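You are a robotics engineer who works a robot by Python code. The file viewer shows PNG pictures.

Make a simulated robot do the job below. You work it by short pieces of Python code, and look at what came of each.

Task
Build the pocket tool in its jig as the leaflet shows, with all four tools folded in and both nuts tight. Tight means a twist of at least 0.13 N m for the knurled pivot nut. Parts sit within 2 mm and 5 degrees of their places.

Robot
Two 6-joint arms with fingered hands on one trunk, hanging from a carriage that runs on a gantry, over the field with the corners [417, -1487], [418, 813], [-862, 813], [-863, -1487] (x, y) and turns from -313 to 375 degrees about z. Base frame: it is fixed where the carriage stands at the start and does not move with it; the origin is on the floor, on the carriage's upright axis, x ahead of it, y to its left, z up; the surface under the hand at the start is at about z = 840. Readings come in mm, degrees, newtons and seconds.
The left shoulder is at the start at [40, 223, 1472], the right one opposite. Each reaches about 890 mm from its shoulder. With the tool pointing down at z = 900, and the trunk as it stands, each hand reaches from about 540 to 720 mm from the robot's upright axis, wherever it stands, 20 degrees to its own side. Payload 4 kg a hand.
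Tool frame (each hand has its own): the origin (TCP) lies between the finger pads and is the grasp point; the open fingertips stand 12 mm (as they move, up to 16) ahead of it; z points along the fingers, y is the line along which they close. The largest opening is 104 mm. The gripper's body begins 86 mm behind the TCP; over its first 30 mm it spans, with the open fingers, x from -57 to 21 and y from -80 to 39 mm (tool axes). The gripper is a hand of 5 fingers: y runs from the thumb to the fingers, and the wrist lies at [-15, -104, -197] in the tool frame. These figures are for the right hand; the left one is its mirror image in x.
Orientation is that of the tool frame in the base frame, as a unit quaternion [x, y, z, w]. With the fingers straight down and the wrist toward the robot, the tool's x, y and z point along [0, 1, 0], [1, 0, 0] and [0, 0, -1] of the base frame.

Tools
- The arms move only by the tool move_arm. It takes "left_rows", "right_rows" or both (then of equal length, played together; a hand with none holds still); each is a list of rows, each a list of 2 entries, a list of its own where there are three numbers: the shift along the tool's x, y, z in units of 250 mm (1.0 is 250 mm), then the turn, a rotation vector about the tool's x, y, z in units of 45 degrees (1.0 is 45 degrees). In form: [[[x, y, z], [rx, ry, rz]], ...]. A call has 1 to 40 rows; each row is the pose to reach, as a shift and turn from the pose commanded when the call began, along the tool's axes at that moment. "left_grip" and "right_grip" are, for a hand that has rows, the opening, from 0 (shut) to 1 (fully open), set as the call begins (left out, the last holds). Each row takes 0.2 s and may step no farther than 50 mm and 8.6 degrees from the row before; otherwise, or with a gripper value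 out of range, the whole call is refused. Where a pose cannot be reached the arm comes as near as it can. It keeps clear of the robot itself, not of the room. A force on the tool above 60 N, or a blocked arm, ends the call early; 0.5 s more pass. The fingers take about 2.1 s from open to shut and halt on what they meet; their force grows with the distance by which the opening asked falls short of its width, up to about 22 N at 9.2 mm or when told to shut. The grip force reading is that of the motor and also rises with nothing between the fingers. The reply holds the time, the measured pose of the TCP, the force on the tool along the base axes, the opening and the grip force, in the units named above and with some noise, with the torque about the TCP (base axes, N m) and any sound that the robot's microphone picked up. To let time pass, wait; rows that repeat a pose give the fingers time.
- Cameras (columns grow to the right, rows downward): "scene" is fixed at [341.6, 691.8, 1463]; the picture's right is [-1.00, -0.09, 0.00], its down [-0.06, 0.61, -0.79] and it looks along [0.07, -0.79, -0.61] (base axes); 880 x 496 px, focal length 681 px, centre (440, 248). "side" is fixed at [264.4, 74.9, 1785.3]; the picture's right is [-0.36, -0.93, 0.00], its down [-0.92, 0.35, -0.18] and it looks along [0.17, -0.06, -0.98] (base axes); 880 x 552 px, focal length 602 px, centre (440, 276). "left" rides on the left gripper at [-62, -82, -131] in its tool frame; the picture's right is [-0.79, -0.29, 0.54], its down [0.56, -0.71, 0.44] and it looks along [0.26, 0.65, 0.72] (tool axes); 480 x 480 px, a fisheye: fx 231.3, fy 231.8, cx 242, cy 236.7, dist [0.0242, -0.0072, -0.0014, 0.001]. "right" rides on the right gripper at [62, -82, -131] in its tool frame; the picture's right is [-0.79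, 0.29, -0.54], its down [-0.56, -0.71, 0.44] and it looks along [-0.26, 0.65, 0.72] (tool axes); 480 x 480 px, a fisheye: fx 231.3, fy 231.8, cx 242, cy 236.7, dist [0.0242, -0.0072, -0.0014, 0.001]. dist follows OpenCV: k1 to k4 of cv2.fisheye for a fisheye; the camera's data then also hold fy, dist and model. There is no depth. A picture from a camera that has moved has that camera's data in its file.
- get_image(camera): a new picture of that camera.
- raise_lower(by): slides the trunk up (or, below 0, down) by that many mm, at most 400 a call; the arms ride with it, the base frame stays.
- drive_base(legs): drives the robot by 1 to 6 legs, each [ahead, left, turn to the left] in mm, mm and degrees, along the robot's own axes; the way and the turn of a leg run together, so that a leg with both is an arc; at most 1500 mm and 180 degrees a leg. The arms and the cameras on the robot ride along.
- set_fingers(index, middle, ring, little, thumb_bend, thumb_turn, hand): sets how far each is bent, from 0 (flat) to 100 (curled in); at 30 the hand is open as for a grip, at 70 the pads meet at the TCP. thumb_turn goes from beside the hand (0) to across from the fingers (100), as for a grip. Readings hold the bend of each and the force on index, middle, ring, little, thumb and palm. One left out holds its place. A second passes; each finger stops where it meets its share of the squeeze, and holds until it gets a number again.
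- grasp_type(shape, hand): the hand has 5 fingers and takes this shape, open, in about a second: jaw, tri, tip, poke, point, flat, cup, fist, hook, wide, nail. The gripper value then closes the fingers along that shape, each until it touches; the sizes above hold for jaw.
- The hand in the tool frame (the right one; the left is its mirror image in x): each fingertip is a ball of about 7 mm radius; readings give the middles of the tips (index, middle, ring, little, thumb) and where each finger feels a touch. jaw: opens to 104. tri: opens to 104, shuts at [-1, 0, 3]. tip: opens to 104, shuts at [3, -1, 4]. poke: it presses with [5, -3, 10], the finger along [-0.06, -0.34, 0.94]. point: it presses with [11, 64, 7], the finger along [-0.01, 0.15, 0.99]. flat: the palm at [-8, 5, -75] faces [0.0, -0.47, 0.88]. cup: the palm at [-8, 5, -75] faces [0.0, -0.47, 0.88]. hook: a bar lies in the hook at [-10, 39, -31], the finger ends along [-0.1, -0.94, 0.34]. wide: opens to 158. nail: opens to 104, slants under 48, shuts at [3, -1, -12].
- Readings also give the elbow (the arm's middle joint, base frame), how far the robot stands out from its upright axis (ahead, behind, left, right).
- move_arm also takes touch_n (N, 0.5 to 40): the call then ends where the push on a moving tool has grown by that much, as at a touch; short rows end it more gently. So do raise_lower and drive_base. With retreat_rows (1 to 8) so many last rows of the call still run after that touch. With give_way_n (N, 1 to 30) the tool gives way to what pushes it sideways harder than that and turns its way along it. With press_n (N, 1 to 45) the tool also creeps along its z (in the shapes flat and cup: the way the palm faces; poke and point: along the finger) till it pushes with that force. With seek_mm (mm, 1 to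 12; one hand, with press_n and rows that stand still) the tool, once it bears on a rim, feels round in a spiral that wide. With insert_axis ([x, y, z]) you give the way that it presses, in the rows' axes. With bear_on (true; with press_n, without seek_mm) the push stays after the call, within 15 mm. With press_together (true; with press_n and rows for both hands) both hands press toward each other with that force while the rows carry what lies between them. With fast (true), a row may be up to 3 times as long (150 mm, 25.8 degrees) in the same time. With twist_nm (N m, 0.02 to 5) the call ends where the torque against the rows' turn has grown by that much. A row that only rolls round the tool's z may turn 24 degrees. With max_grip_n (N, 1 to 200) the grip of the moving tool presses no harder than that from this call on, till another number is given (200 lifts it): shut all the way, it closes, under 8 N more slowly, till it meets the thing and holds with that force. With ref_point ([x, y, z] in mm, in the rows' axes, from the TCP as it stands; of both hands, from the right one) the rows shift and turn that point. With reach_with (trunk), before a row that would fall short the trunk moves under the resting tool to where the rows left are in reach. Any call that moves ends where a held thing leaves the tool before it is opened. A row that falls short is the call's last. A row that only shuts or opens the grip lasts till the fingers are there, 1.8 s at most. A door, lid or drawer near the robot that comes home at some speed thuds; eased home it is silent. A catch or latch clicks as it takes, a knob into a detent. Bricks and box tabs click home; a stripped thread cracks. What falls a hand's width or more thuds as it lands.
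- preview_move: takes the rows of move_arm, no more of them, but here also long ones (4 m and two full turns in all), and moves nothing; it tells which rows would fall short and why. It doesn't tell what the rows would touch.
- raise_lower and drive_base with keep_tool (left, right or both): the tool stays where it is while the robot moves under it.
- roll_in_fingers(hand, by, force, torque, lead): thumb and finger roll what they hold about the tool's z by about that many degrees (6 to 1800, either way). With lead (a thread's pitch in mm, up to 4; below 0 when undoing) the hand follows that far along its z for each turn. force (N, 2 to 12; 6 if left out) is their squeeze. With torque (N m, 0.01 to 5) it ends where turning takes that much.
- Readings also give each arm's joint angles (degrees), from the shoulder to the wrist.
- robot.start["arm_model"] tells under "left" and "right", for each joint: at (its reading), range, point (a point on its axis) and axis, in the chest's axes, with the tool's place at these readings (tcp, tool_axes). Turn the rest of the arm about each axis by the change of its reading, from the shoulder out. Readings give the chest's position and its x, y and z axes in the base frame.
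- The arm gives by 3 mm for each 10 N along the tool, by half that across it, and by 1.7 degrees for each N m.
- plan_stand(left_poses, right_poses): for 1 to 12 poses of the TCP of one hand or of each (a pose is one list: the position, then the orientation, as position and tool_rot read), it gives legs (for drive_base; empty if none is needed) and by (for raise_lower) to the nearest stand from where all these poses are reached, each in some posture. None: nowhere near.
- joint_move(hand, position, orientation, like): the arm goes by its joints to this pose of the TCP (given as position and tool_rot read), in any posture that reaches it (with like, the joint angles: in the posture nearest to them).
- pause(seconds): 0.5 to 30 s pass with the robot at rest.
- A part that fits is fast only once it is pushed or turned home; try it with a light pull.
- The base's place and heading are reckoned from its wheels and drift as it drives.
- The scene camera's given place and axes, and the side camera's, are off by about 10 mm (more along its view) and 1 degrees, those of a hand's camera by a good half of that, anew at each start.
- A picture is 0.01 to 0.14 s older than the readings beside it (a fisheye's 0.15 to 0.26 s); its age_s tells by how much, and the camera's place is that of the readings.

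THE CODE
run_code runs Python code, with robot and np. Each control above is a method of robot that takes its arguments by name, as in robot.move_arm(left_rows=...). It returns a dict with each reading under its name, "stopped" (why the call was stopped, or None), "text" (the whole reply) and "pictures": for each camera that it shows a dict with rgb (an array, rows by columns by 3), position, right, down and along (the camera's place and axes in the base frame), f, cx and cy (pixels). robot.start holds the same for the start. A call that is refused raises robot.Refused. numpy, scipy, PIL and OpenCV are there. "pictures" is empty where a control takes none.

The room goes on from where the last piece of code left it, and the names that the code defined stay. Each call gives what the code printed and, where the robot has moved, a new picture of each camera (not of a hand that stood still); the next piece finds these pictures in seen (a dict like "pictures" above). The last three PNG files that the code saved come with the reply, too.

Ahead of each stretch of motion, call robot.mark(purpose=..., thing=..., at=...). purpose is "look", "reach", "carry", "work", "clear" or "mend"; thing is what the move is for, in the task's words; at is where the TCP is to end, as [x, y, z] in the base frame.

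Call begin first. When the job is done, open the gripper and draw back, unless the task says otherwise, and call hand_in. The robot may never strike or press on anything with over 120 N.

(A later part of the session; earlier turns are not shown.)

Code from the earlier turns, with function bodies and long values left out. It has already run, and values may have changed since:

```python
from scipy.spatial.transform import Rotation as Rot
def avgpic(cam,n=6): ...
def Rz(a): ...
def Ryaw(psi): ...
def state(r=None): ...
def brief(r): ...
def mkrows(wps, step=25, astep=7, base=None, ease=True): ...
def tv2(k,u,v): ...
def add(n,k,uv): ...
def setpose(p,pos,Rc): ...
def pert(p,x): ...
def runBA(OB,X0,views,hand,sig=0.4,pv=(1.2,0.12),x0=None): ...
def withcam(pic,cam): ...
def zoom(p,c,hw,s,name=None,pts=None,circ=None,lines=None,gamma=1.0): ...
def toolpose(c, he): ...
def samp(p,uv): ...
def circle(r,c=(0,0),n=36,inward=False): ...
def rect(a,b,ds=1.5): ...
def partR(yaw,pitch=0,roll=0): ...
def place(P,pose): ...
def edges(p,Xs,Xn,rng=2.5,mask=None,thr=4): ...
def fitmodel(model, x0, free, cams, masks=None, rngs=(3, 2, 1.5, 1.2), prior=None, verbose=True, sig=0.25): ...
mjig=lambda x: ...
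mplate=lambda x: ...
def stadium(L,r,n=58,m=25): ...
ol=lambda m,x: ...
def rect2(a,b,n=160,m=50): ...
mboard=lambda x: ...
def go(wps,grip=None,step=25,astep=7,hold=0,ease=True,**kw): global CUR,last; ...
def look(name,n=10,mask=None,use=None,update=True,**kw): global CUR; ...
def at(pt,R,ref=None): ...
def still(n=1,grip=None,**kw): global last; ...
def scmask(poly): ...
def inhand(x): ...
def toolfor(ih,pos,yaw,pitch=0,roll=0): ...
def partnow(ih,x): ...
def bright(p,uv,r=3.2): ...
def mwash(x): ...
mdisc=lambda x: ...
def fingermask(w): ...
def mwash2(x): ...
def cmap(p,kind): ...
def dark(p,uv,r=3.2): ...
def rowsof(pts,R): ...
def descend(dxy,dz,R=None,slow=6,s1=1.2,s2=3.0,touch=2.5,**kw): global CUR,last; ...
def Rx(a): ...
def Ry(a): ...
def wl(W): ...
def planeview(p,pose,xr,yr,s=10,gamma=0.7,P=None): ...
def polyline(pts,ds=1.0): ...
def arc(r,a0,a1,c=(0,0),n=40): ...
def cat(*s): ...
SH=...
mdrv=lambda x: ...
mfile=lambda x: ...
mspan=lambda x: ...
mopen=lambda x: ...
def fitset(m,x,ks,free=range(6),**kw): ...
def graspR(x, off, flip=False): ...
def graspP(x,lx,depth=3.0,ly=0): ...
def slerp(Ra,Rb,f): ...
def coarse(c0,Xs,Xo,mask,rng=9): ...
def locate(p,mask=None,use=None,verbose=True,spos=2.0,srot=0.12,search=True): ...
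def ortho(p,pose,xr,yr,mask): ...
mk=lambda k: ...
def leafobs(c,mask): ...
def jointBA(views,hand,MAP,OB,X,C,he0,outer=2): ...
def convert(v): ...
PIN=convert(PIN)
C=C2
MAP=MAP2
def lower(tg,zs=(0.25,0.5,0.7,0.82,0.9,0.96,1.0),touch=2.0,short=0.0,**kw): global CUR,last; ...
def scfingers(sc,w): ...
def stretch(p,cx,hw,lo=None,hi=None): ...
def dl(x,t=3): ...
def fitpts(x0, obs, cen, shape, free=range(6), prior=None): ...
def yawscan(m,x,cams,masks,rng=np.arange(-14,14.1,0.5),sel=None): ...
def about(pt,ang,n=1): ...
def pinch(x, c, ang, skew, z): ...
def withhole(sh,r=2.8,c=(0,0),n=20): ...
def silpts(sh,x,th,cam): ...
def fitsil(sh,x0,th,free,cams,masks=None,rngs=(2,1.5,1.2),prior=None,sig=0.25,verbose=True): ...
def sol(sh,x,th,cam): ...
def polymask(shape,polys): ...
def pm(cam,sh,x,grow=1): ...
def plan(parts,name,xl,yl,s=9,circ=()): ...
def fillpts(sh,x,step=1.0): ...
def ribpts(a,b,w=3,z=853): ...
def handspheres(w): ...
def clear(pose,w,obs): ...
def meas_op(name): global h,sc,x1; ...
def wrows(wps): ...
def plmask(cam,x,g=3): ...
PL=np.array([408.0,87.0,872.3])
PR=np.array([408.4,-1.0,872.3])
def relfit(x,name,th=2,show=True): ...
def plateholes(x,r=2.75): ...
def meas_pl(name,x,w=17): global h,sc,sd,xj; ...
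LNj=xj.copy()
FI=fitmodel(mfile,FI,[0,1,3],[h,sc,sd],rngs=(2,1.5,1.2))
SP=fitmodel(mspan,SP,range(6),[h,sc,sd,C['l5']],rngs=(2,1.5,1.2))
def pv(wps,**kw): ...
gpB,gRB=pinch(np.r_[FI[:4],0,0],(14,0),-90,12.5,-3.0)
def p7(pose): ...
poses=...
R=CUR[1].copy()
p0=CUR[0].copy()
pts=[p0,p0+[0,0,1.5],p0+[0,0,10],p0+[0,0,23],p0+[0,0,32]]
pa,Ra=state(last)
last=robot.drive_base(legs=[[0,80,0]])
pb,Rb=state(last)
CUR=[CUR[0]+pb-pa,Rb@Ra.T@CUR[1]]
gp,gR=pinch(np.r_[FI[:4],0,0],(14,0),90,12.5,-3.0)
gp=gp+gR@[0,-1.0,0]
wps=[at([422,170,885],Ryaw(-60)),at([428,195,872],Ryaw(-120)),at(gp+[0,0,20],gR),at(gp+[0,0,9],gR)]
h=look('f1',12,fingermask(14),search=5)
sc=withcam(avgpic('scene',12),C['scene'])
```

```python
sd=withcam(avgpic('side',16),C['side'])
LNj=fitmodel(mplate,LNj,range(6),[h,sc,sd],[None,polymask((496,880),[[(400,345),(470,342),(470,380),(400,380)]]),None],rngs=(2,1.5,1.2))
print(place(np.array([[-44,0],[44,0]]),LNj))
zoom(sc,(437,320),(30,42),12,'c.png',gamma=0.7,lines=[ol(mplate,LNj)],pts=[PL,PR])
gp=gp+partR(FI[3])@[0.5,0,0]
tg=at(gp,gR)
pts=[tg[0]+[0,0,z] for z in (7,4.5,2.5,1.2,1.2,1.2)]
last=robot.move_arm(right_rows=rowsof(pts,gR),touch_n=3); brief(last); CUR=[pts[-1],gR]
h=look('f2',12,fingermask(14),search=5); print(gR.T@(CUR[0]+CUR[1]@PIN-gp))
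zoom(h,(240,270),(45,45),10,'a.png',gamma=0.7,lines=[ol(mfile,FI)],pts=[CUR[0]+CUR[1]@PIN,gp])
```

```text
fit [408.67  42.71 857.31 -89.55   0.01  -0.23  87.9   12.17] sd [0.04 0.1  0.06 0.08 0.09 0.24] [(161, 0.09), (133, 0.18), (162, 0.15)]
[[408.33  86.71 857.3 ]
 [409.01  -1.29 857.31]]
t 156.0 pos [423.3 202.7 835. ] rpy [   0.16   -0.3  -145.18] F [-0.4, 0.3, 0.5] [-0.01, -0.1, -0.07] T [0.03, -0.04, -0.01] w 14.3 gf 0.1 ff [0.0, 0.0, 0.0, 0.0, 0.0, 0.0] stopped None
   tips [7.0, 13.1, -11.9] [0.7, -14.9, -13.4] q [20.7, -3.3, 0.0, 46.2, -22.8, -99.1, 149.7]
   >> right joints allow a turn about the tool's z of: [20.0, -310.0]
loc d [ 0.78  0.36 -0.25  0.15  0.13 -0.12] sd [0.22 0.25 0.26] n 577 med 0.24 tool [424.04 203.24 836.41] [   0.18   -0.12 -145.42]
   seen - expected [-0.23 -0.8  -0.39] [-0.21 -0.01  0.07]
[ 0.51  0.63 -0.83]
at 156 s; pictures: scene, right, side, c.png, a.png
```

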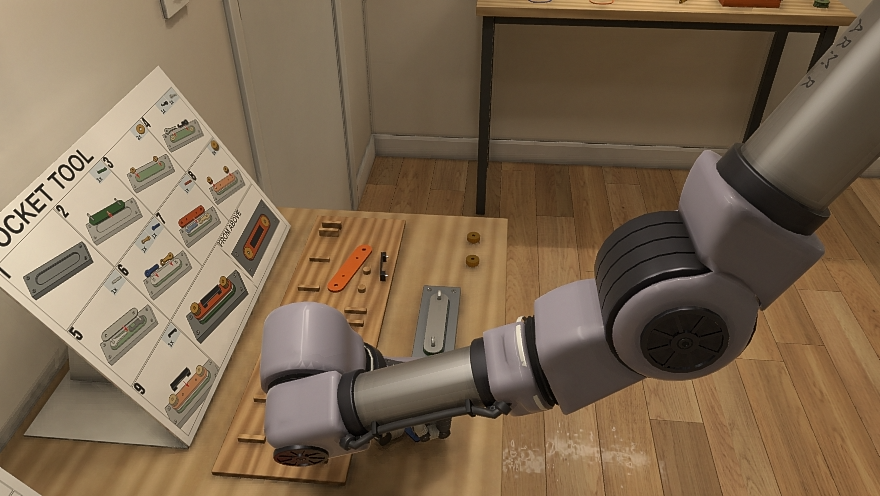

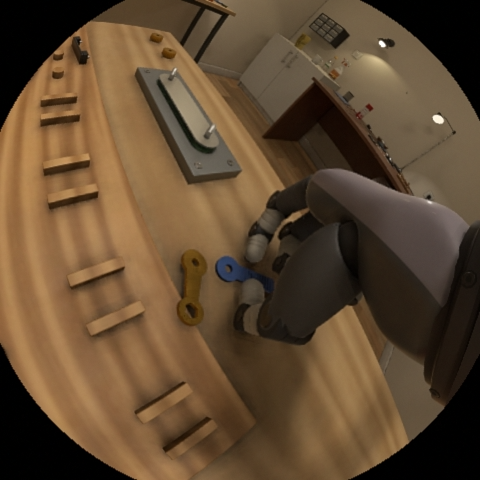

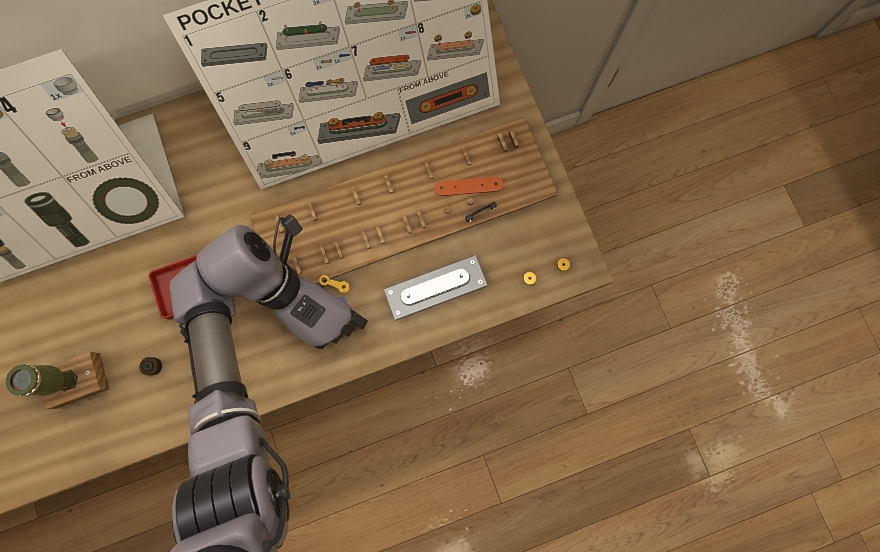

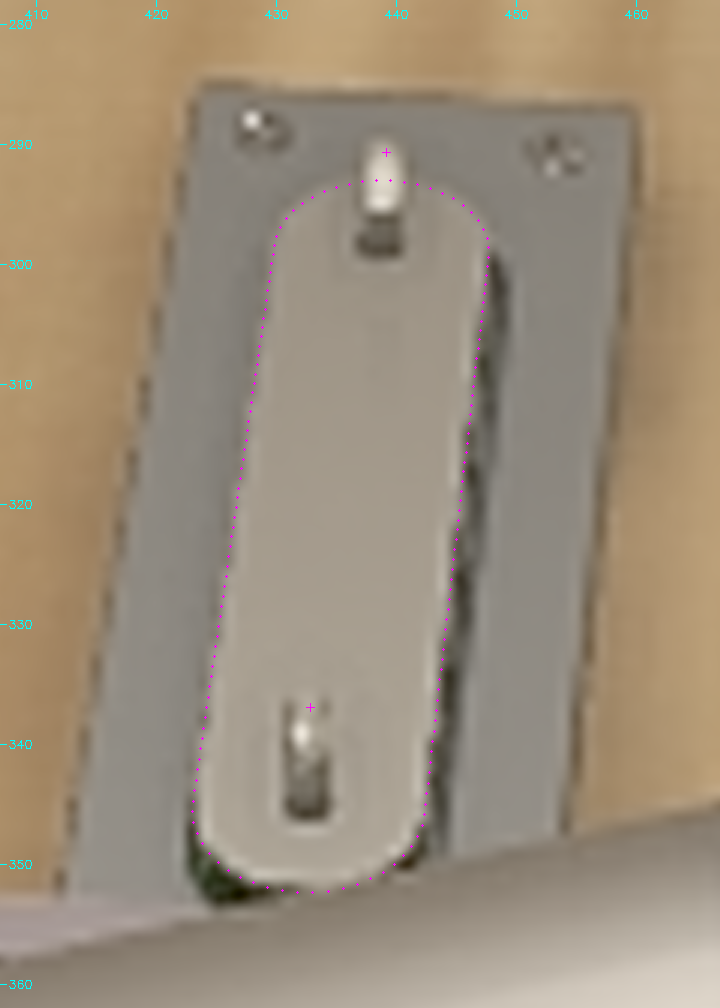

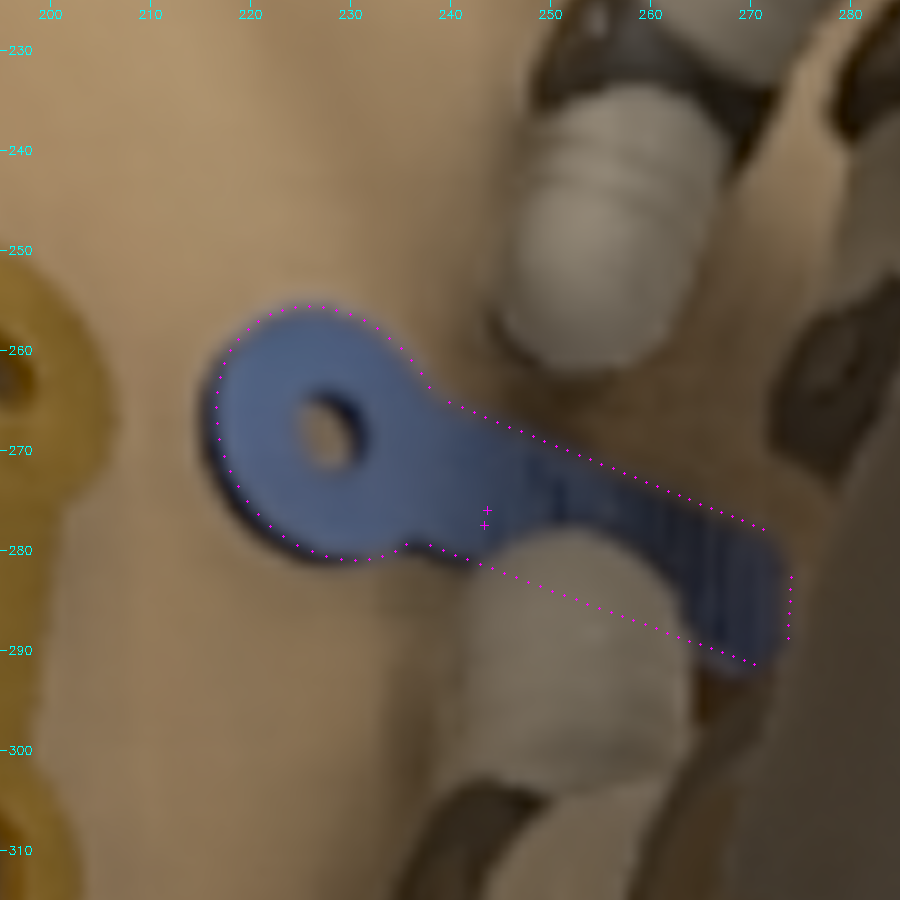

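```python
PL=np.array([408.3,86.7,872.3]); PR=np.array([409.0,-1.3,872.3])
still(2,press_n=2.5)
still(4,grip=0.0,max_grip_n=7,press_n=2.5)
h=look('f3',8,fingermask(4),search=5); print(CUR[0]+CUR[1]@PIN)
FIg=fitmodel(mfile,FI,[0,1,3],[h],[fingermask(4)],rngs=(3,2,1.5))
zoom(h,(240,270),(45,45),10,'a.png',gamma=0.7,lines=[ol(mfile,FIg)])
w=last['right_grip_width']
if 2<w<8:
    MAP.pop('file',None)
    IH=inhand(FIg); print(IH[0])
    robot.mark(purpose='carry',thing='file',at=toolfor(IH,[408.3,86.7,860.3],-89.5)[0].tolist())
    R=CUR[1].copy(); p0=CUR[0].copy()
    pts=[p0+[0,0,3],p0+[0,0,9],p0+[0,0,15],p0+[0,0,15],p0+[0,0,15]]
    last=robot.move_arm(right_rows=rowsof(pts,R)); brief(last); print(last.get('right_touch')); CUR=[pts[-1],R]
    FM=fingermask(4)|pm(h,SH['file'],FIg,3)
    h=look('f4',10,FM,search=5)
    x=partnow(IH,FIg); print(x)
    zoom(h,(240,270),(45,45),10,'b.png',gamma=0.7,lines=[ol(mfile,x)])
```

```text
t 156.6 pos [423.8 202.7 834.5] rpy [   0.16   -0.3  -145.18] F [-0.7, 0.2, 0.7] [-0.07, -0.05, 0.56] T [-0.01, 0.01, -0.02] w 14.3 gf 0.1 ff [0.1, 0.0, 0.1, 0.0, 0.9, 0.0] stopped None
   tips [7.0, 13.1, -11.9] [0.7, -14.9, -13.4] q [20.8, -3.3, 0.0, 46.0, -22.8, -98.9, 149.8]
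   >> right joints allow a turn about the tool's z of: [20.0, -310.0]
   touch [None, None, None, None, [5.2, -9.7, -5.1]]
t 158.6 pos [424.3 202.  834.1] rpy [   0.16   -0.3  -145.18] F [-1.6, 0.5, 3.9] [-0.19, 0.68, 2.63] T [-0.01, 0.0, -0.01] w 7.9 gf 7.2 ff [6.6, 0.0, 0.0, 0.1, 6.8, 0.1] stopped None
   tips [6.9, 8.7, -12.3] [-0.5, -11.1, -14.2] q [20.9, -3.2, 0.0, 45.7, -22.8, -98.8, 149.8]
   >> right joints allow a turn about the tool's z of: [20.0, -310.0]
   touch [[3.5, 5.0, -6.5], None, None, None, [3.7, -6.7, -7.6]]
loc d [ 0.85  0.14 -0.33  0.13  0.23 -0.12] sd [0.23 0.26 0.27] n 542 med 0.25 tool [424.59 203.26 834.54] [   0.21   -0.03 -145.43]
   seen - expected [ 0.55  0.02 -1.87] [ 0.02 -0.09 -0.01]
[429.44 200.08 838.47]
fit [438.26 189.29 842.51 136.3   -0.14   0.28] sd [0.09 0.08 0.35] [(50, 0.18)]
[19.29 -3.33 -7.9 ]
t 159.8 pos [423.7 203.  850.6] rpy [   0.16   -0.3  -145.18] F [0.4, 0.0, -0.6] [-0.46, 0.23, -0.21] T [-0.01, 0.02, -0.01] w 7.3 gf 7.0 ff [4.6, 0.0, 0.0, 0.0, 4.8, 0.0] stopped None
   tips [6.9, 8.7, -12.3] [-0.5, -11.1, -14.2] q [19.6, -3.3, 0.0, 50.6, -23.1, -102.0, 148.4]
   >> right joints allow a turn about the tool's z of: [20.0, -310.0]
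[[2.7, 5.2, -6.1], None, None, None, [2.4, -6.3, -7.2]]
loc d [ 0.27  0.05  0.79  0.13  0.15 -0.07] sd [0.25 0.27 0.27] n 522 med 0.24 tool [423.43 203.05 847.74] [   0.24   -0.04 -145.4 ]
   seen - expected [-1.16 -0.21 -1.8 ] [-0.03 -0.01  0.03]
[437.11 189.09 855.71 136.33  -0.17   0.29]
at 160 s; pictures: scene, right, side, a.png, b.png
```

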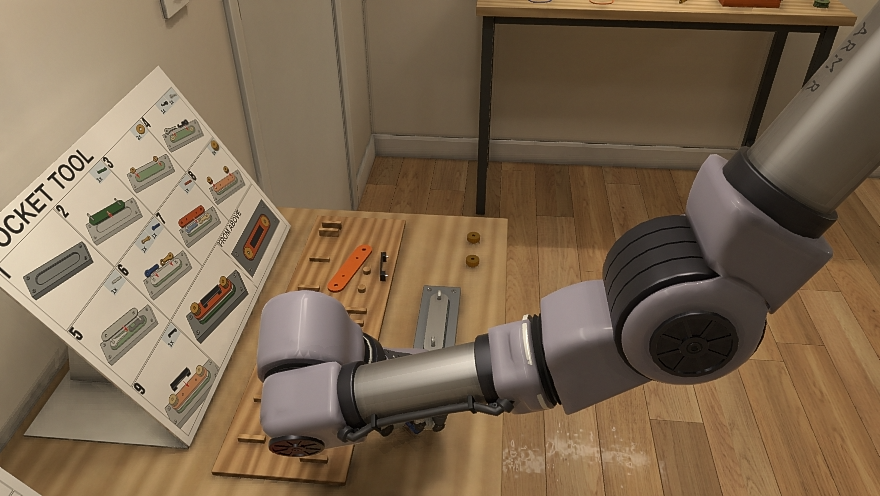

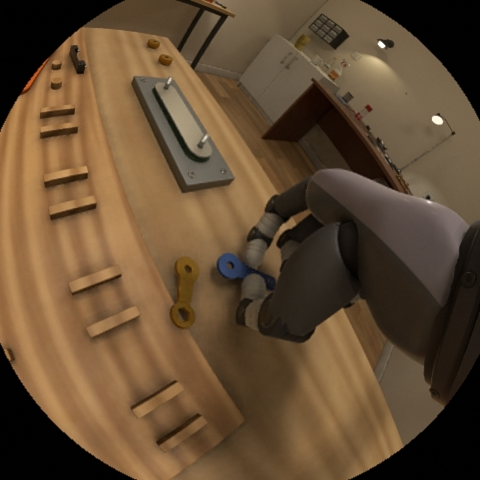

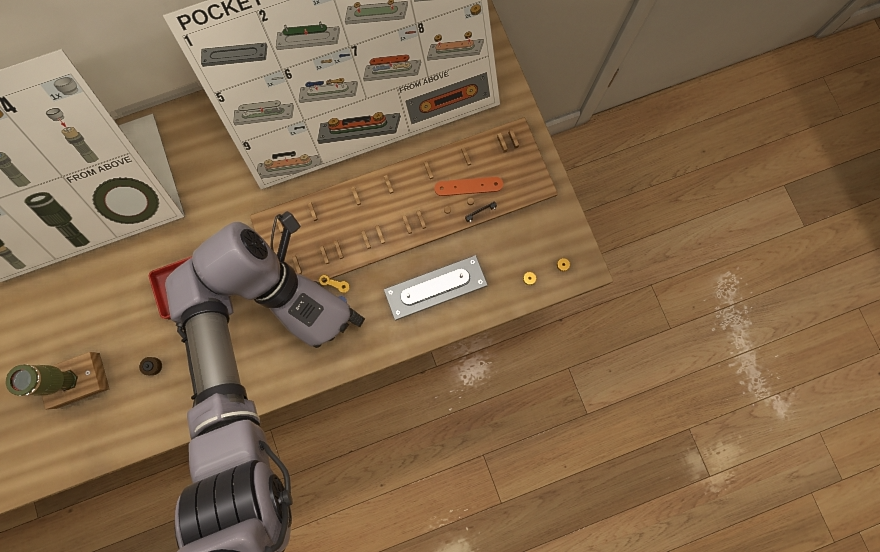

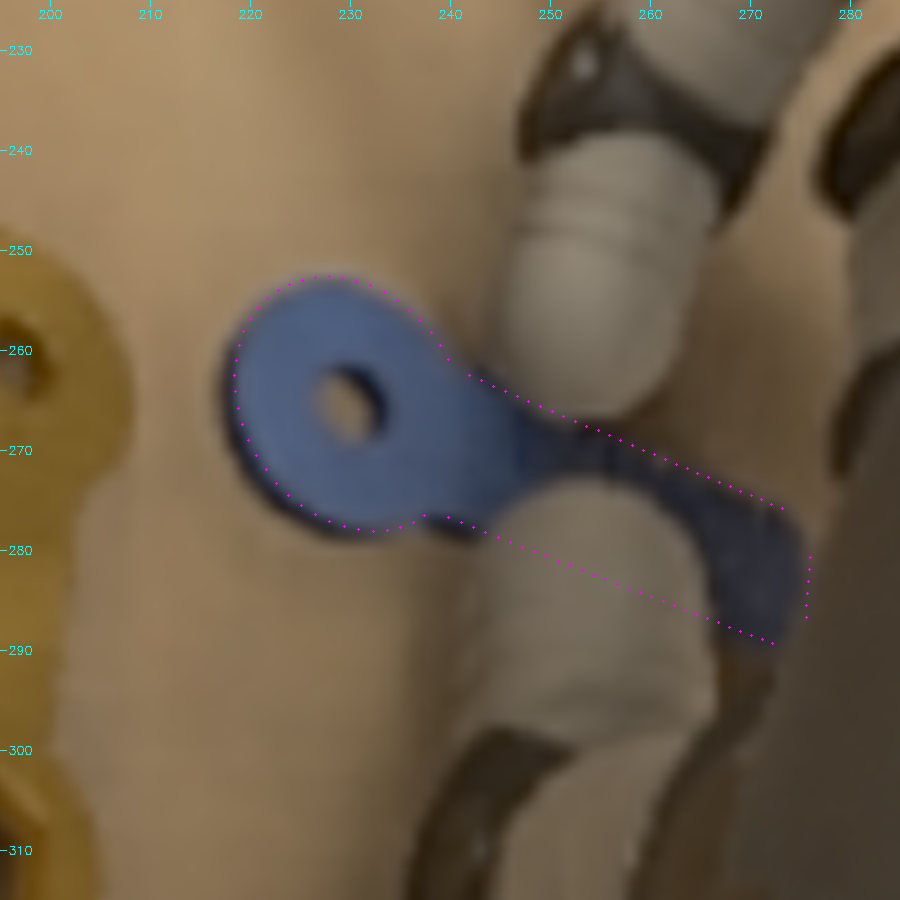

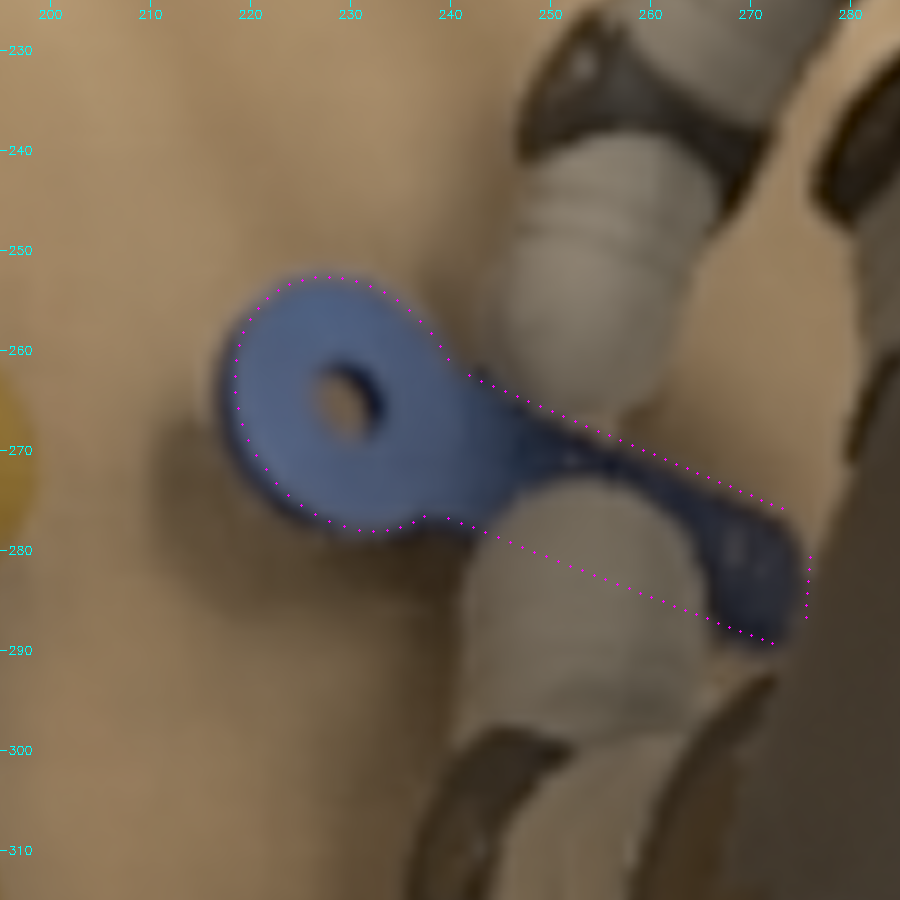

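```python
SF=withhole(SH['file'])
x=fitmodel(lambda x:SF,partnow(IH,FIg),[0,1,3],[h],[fingermask(7)],rngs=(1.5,1.2)); IH=inhand(x)
wps=[toolfor(IH,[436,180,864],160),toolfor(IH,[425,145,878],215),toolfor(IH,[411,98,886],260),toolfor(IH,[*PL[:2],885],270.4),toolfor(IH,[*PL[:2],879],270.4)]
t=robot.preview_move(right_rows=mkrows(wps,base=CUR,astep=8))['text']; print(t)
if t.startswith('every'):
    go(wps,step=20,astep=8,hold=2)
    h=look('f5',12,FM); sc=withcam(avgpic('scene',16),C['scene']); sd=withcam(avgpic('side',16),C['side'])
    x=partnow(IH,FIg); print(x)
    zoom(h,(235,270),(45,45),10,'a.png',gamma=0.7,lines=[place(SF[0],x)],pts=[PL])
    zoom(sc,(435,328),(30,30),15,'b.png',gamma=0.7,lines=[place(SF[0],x)],pts=[PL])
    zoom(sd,(410,293),(25,20),15,'c.png',gamma=0.8,lines=[place(SF[0],x)],pts=[PL])
```

```text
fit [437.26 188.9  855.71 134.9   -0.17   0.29] sd [0.07 0.06 0.28] [(76, 0.15)]
every row is in reach
right fingertips at the last pose, as now bent (base frame): [[419.0, 71.0, 884.0], [406.0, 56.0, 930.0], [400.0, 40.0, 937.0], [394.0, 25.0, 942.0], [398.0, 67.0, 886.0]]
t 164.1 pos [409.3  67.1 873.7] rpy [ 0.11  0.66 -9.82] F [-0.3, 0.3, -0.2] [0.24, 0.2, -0.22] T [0.0, -0.03, 0.0] w 7.3 gf 6.7 ff [4.6, 0.1, 0.0, 0.1, 4.6, 0.0] stopped None
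   tips [6.9, 8.7, -12.3] [0.3, -10.7, -13.3] q [-15.8, 27.6, 0.0, 90.4, 18.9, -39.0, 14.4]
   >> right joints allow a turn about the tool's z of: [170.0, -160.0]
loc d [ 0.09 -0.09 -0.23 -0.03  0.02  0.14] sd [0.29 0.33 0.29] n 404 med 0.14 tool [408.98  66.28 873.52] [ 0.05  0.84 -9.69]
   seen - expected [ 0.77 -0.62  2.44] [0.14 0.61 0.21]
[409.08  86.07 881.48 -89.39  -0.14  -0.61]
at 164 s; pictures: scene, right, side, a.png, b.png, c.png
```

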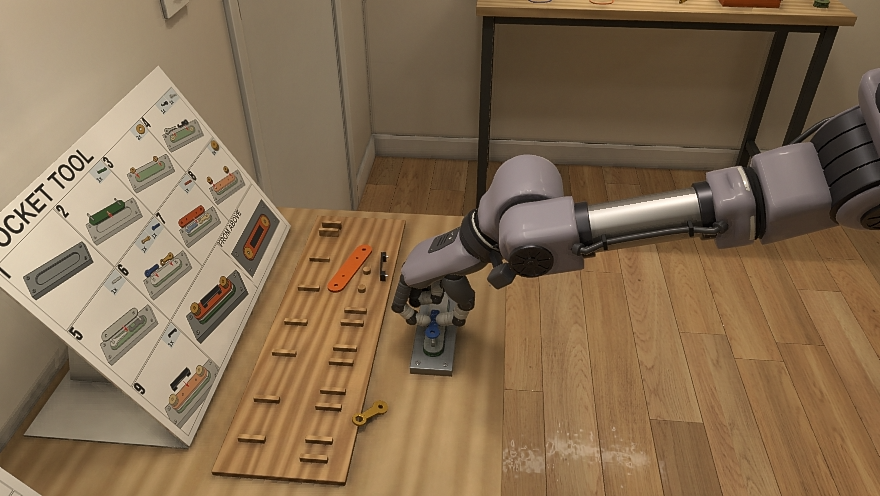

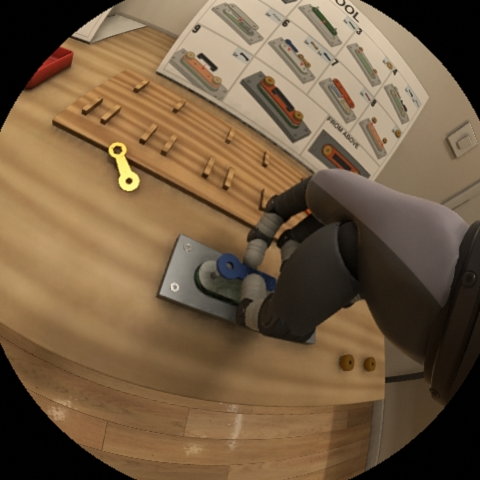

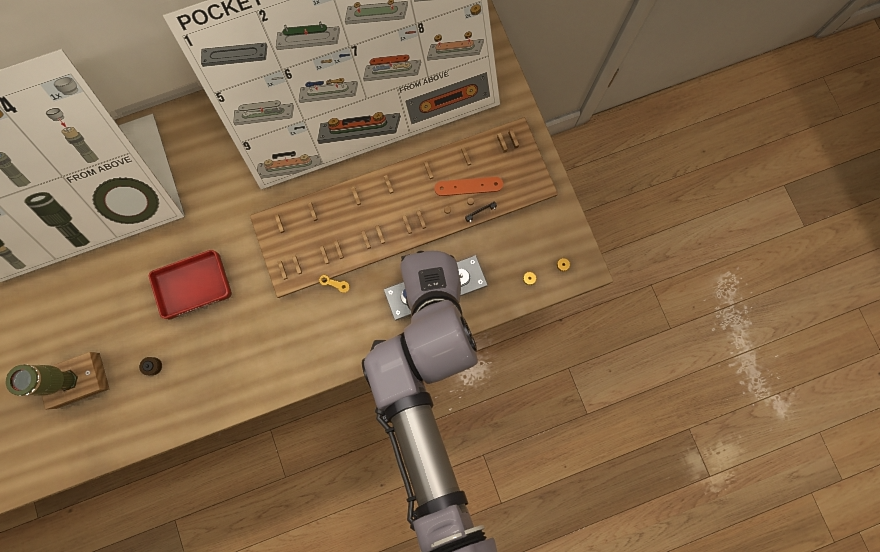

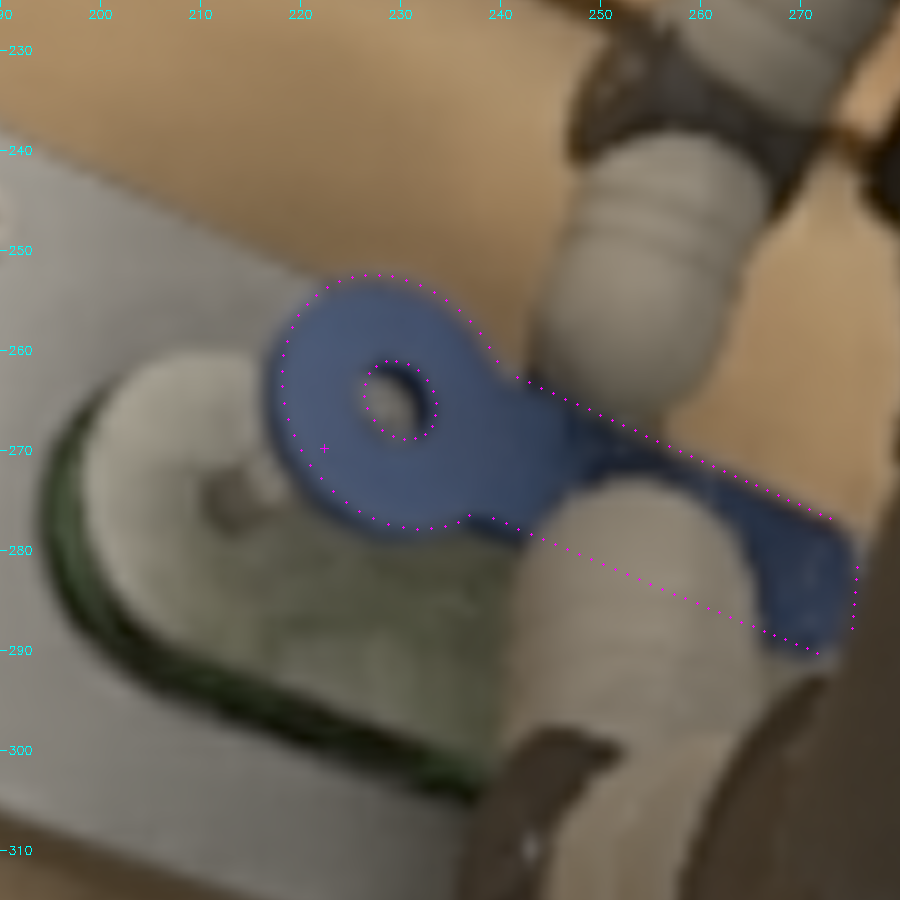

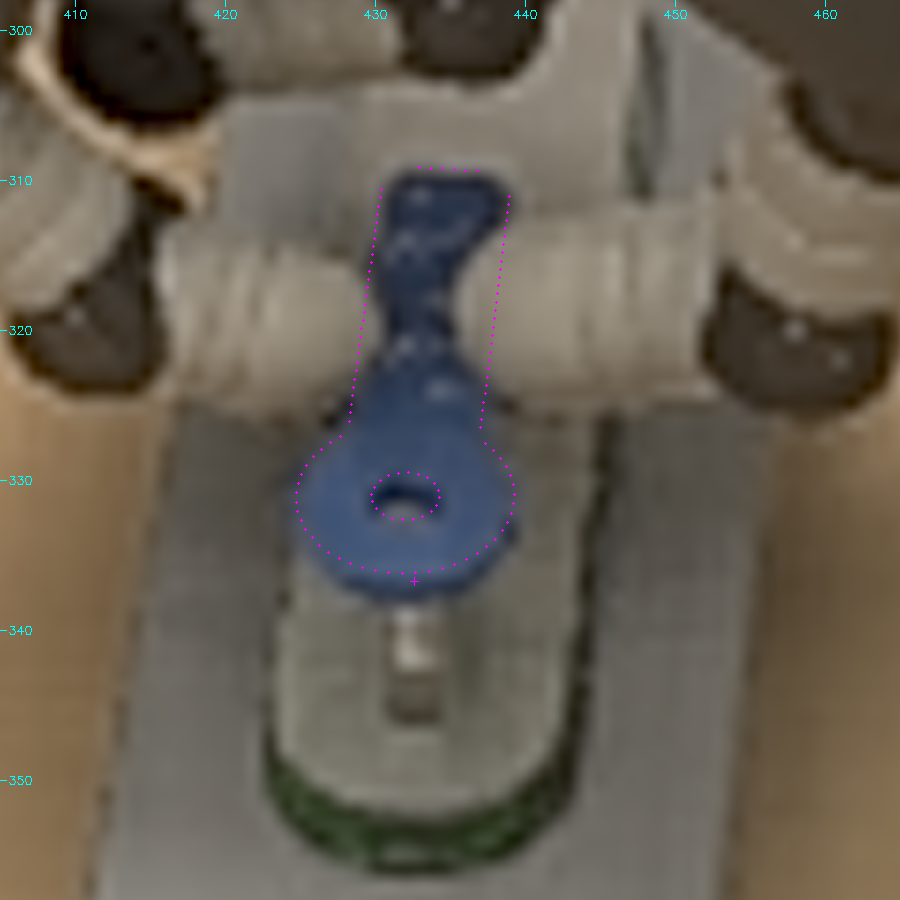

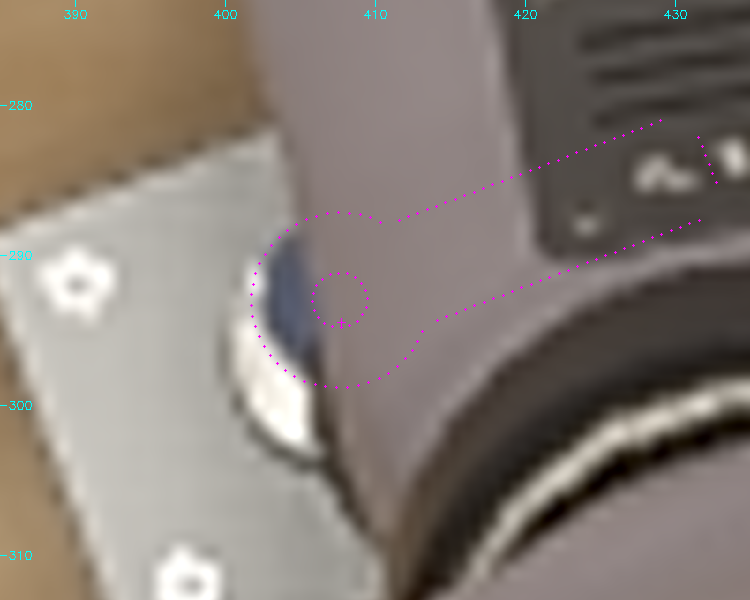

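```python
def meas_t(name,sh,x,mask,w,post,win=(435,328),th=2.5,prior={4:3,5:3}):
    global h,sc,xt
    if name:
        h=look(name,12,mask); sc=withcam(avgpic('scene',16),C['scene'])
    x=partnow(IH,x)
    sm=scfingers(sc,w)
    xt=fitsil(sh,x,th,range(6),[h,sc],[fingermask(w),sm],rngs=(2,1.5,1.2),prior=prior)
    xt2=fitmodel(lambda x:sh,x,range(6),[h,sc],[fingermask(w),sm],rngs=(2,1.5,1.2),prior=prior)
    print('  hole-post',xt[:3]-post,xt2[:3]-post)
    zoom(h,(240,270),(45,45),10,'a.png',gamma=0.7,lines=[place(sh[0],xt2)],pts=[post,post*[1,1,0]+[0,0,857.3]])
    zoom(sc,win,(30,30),15,'b.png',gamma=0.7,lines=[place(sh[0],xt2)],pts=[post,post*[1,1,0]+[0,0,857.3]])
    return xt,xt2
a,b=meas_t(None,SF,FIg,FM,7,PL)
xt=(a+b)/2; IH=inhand(xt)
tg=toolfor(IH,[*PL[:2],876.8],-89.6,0,0)
last=robot.move_arm(right_rows=wrows([(tg[0]+[0,0,2],tg[1]),tg,tg,tg])); brief(last); CUR=[tg[0],tg[1]]
a,b=meas_t('f6',SF,xt,FM,7,PL)
```

```text
sil [409.2   86.17 882.53 -89.57  -0.31  -9.26] sd [0.13 0.15 0.23 0.43 0.79 0.85] [(74, 0.27), (79, 0.31)]
fit [409.21  86.16 880.83 -89.98   1.86  -1.1 ] sd [0.1  0.13 0.19 0.35 0.67 0.74] [(76, 0.12), (79, 0.16)]
  hole-post [ 0.9  -0.53 10.23] [ 0.91 -0.54  8.53]
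t 165.1 pos [410.1  67.3 867.2] rpy [ 1.53 -4.59 -9.64] F [0.2, -0.2, 0.1] [0.43, 0.09, -0.22] T [-0.02, -0.02, -0.03] w 7.3 gf 6.7 ff [4.8, 0.0, 0.0, 0.1, 4.7, 0.0] stopped None
   tips [6.9, 8.7, -12.3] [0.3, -10.7, -13.3] q [-17.9, 27.3, 0.0, 88.8, 18.8, -29.9, 14.8]
   >> right joints allow a turn about the tool's z of: [170.0, -160.0]
loc d [ 1.17 -0.52 -0.37 -0.04  0.02  0.17] sd [0.28 0.32 0.31] n 395 med 0.14 tool [409.13  66.03 868.28] [ 1.42 -4.5  -9.46]
   seen - expected [ 0.23 -0.91 -0.1 ] [-0.34 -0.32  0.04]
sil [408.59  85.68 877.14 -90.32   0.74  -3.81] sd [0.13 0.14 0.19 0.41 0.65 0.86] [(71, 0.25), (74, 0.25)]
fit [408.54  85.85 875.7  -90.42   2.37   4.09] sd [0.12 0.13 0.18 0.35 0.6  0.77] [(77, 0.12), (76, 0.24)]
  hole-post [ 0.29 -1.02  4.84] [ 0.24 -0.85  3.4 ]
at 165 s; pictures: scene, right, side, a.png, b.png
```

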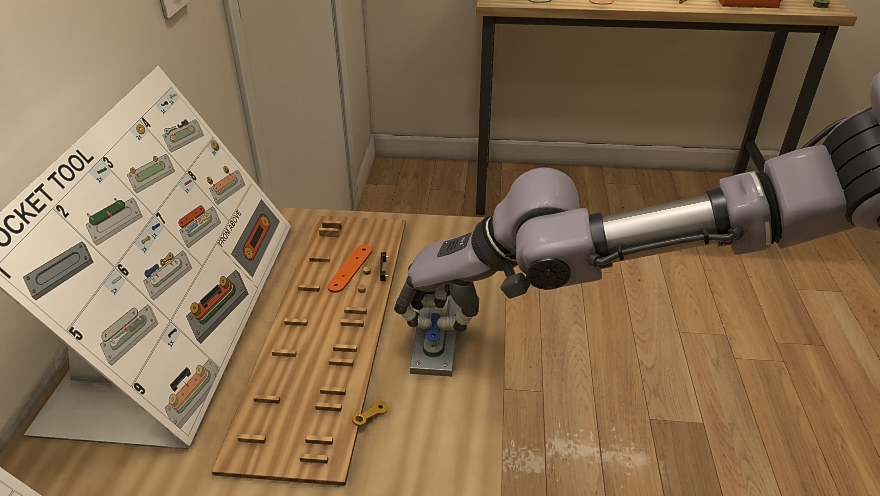

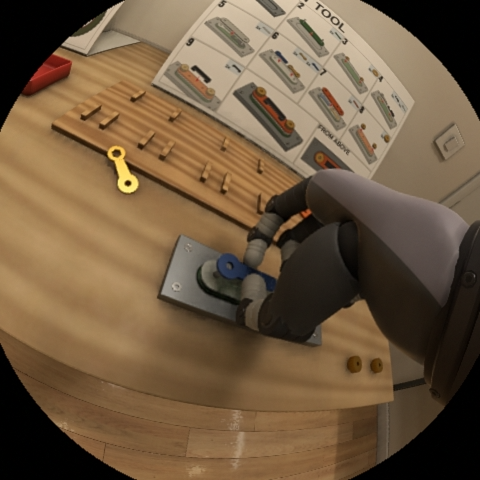

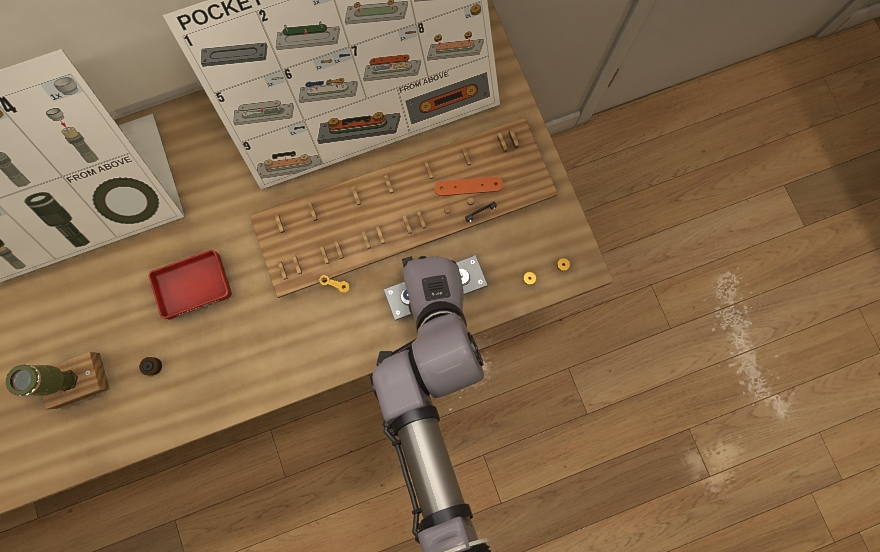

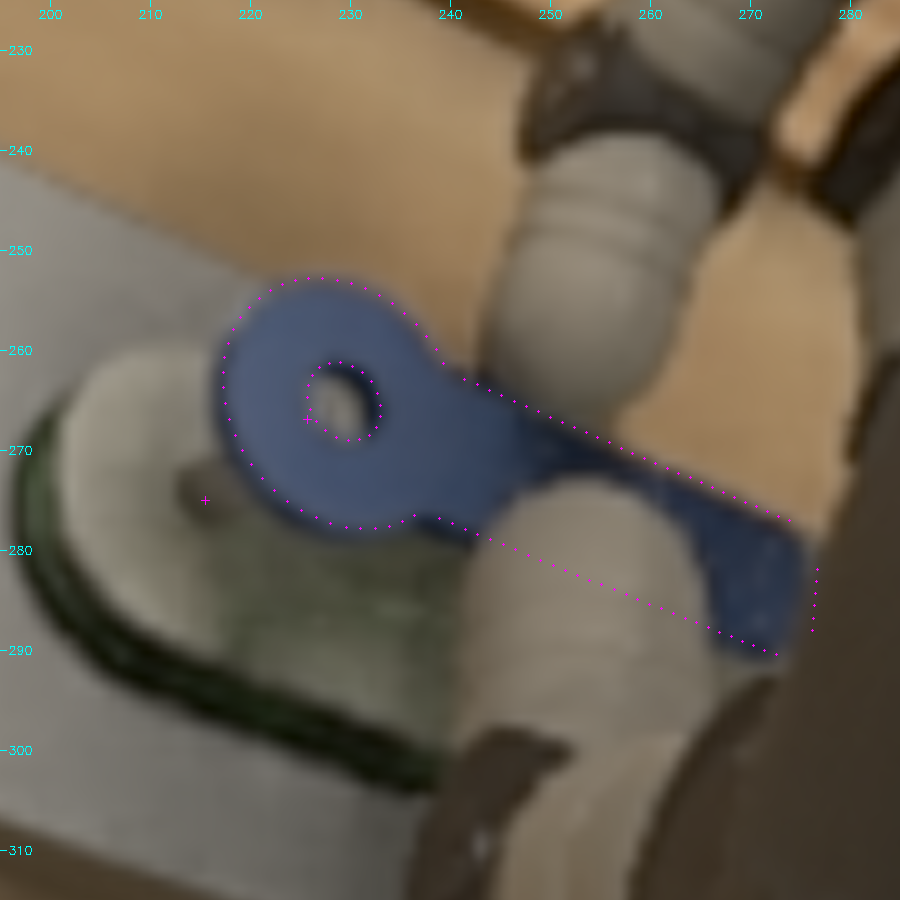

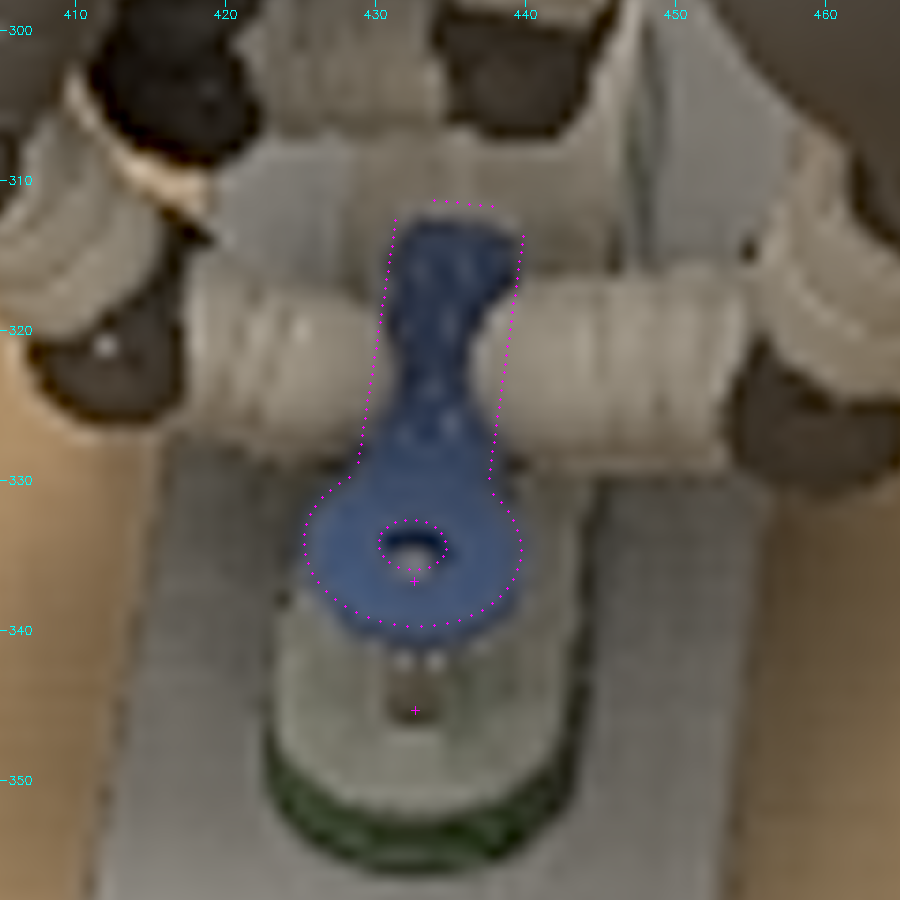

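```python
xt=b.copy(); xt[4]=1.2; IH=inhand(xt)
tg=toolfor(IH,[*PL[:2],875.3],-89.8,0,0)
last=robot.move_arm(right_rows=wrows([tg,tg,tg])); brief(last); CUR=[tg[0],tg[1]]
a,b=meas_t('f7',SF,xt,FM,7,PL)
```

```text
t 165.9 pos [407.8  67.7 866.5] rpy [ 2.05 -0.25 -8.85] F [-1.0, 0.1, -0.4] [0.11, -0.14, 0.08] T [-0.01, 0.02, -0.02] w 7.3 gf 6.8 ff [4.7, 0.0, 0.1, 0.1, 4.8, 0.0] stopped None
   tips [6.9, 8.7, -12.3] [0.3, -10.7, -13.3] q [-16.0, 28.0, 0.0, 89.1, 22.9, -36.1, 11.7]
   >> right joints allow a turn about the tool's z of: [180.0, -150.0]
loc d [-0.08 -1.63  0.67 -0.07  0.01  0.09] sd [0.27 0.3  0.29] n 394 med 0.10 tool [408.38  67.38 866.93] [ 1.99 -0.09 -8.77]
   seen - expected [-0.16  0.33 -0.5 ] [0.06 0.18 0.14]
sil [407.73  87.38 877.08 -90.05  -0.65  -7.91] sd [0.14 0.15 0.24 0.43 0.78 0.98] [(74, 0.33), (75, 0.34)]
fit [408.04  87.05 874.85 -90.36   1.6   -0.23] sd [0.12 0.13 0.2  0.4  0.74 0.87] [(71, 0.16), (76, 0.36)]
  hole-post [-0.57  0.68  4.78] [-0.26  0.35  2.55]
at 166 s; pictures: scene, right, side, a.png, b.png
```

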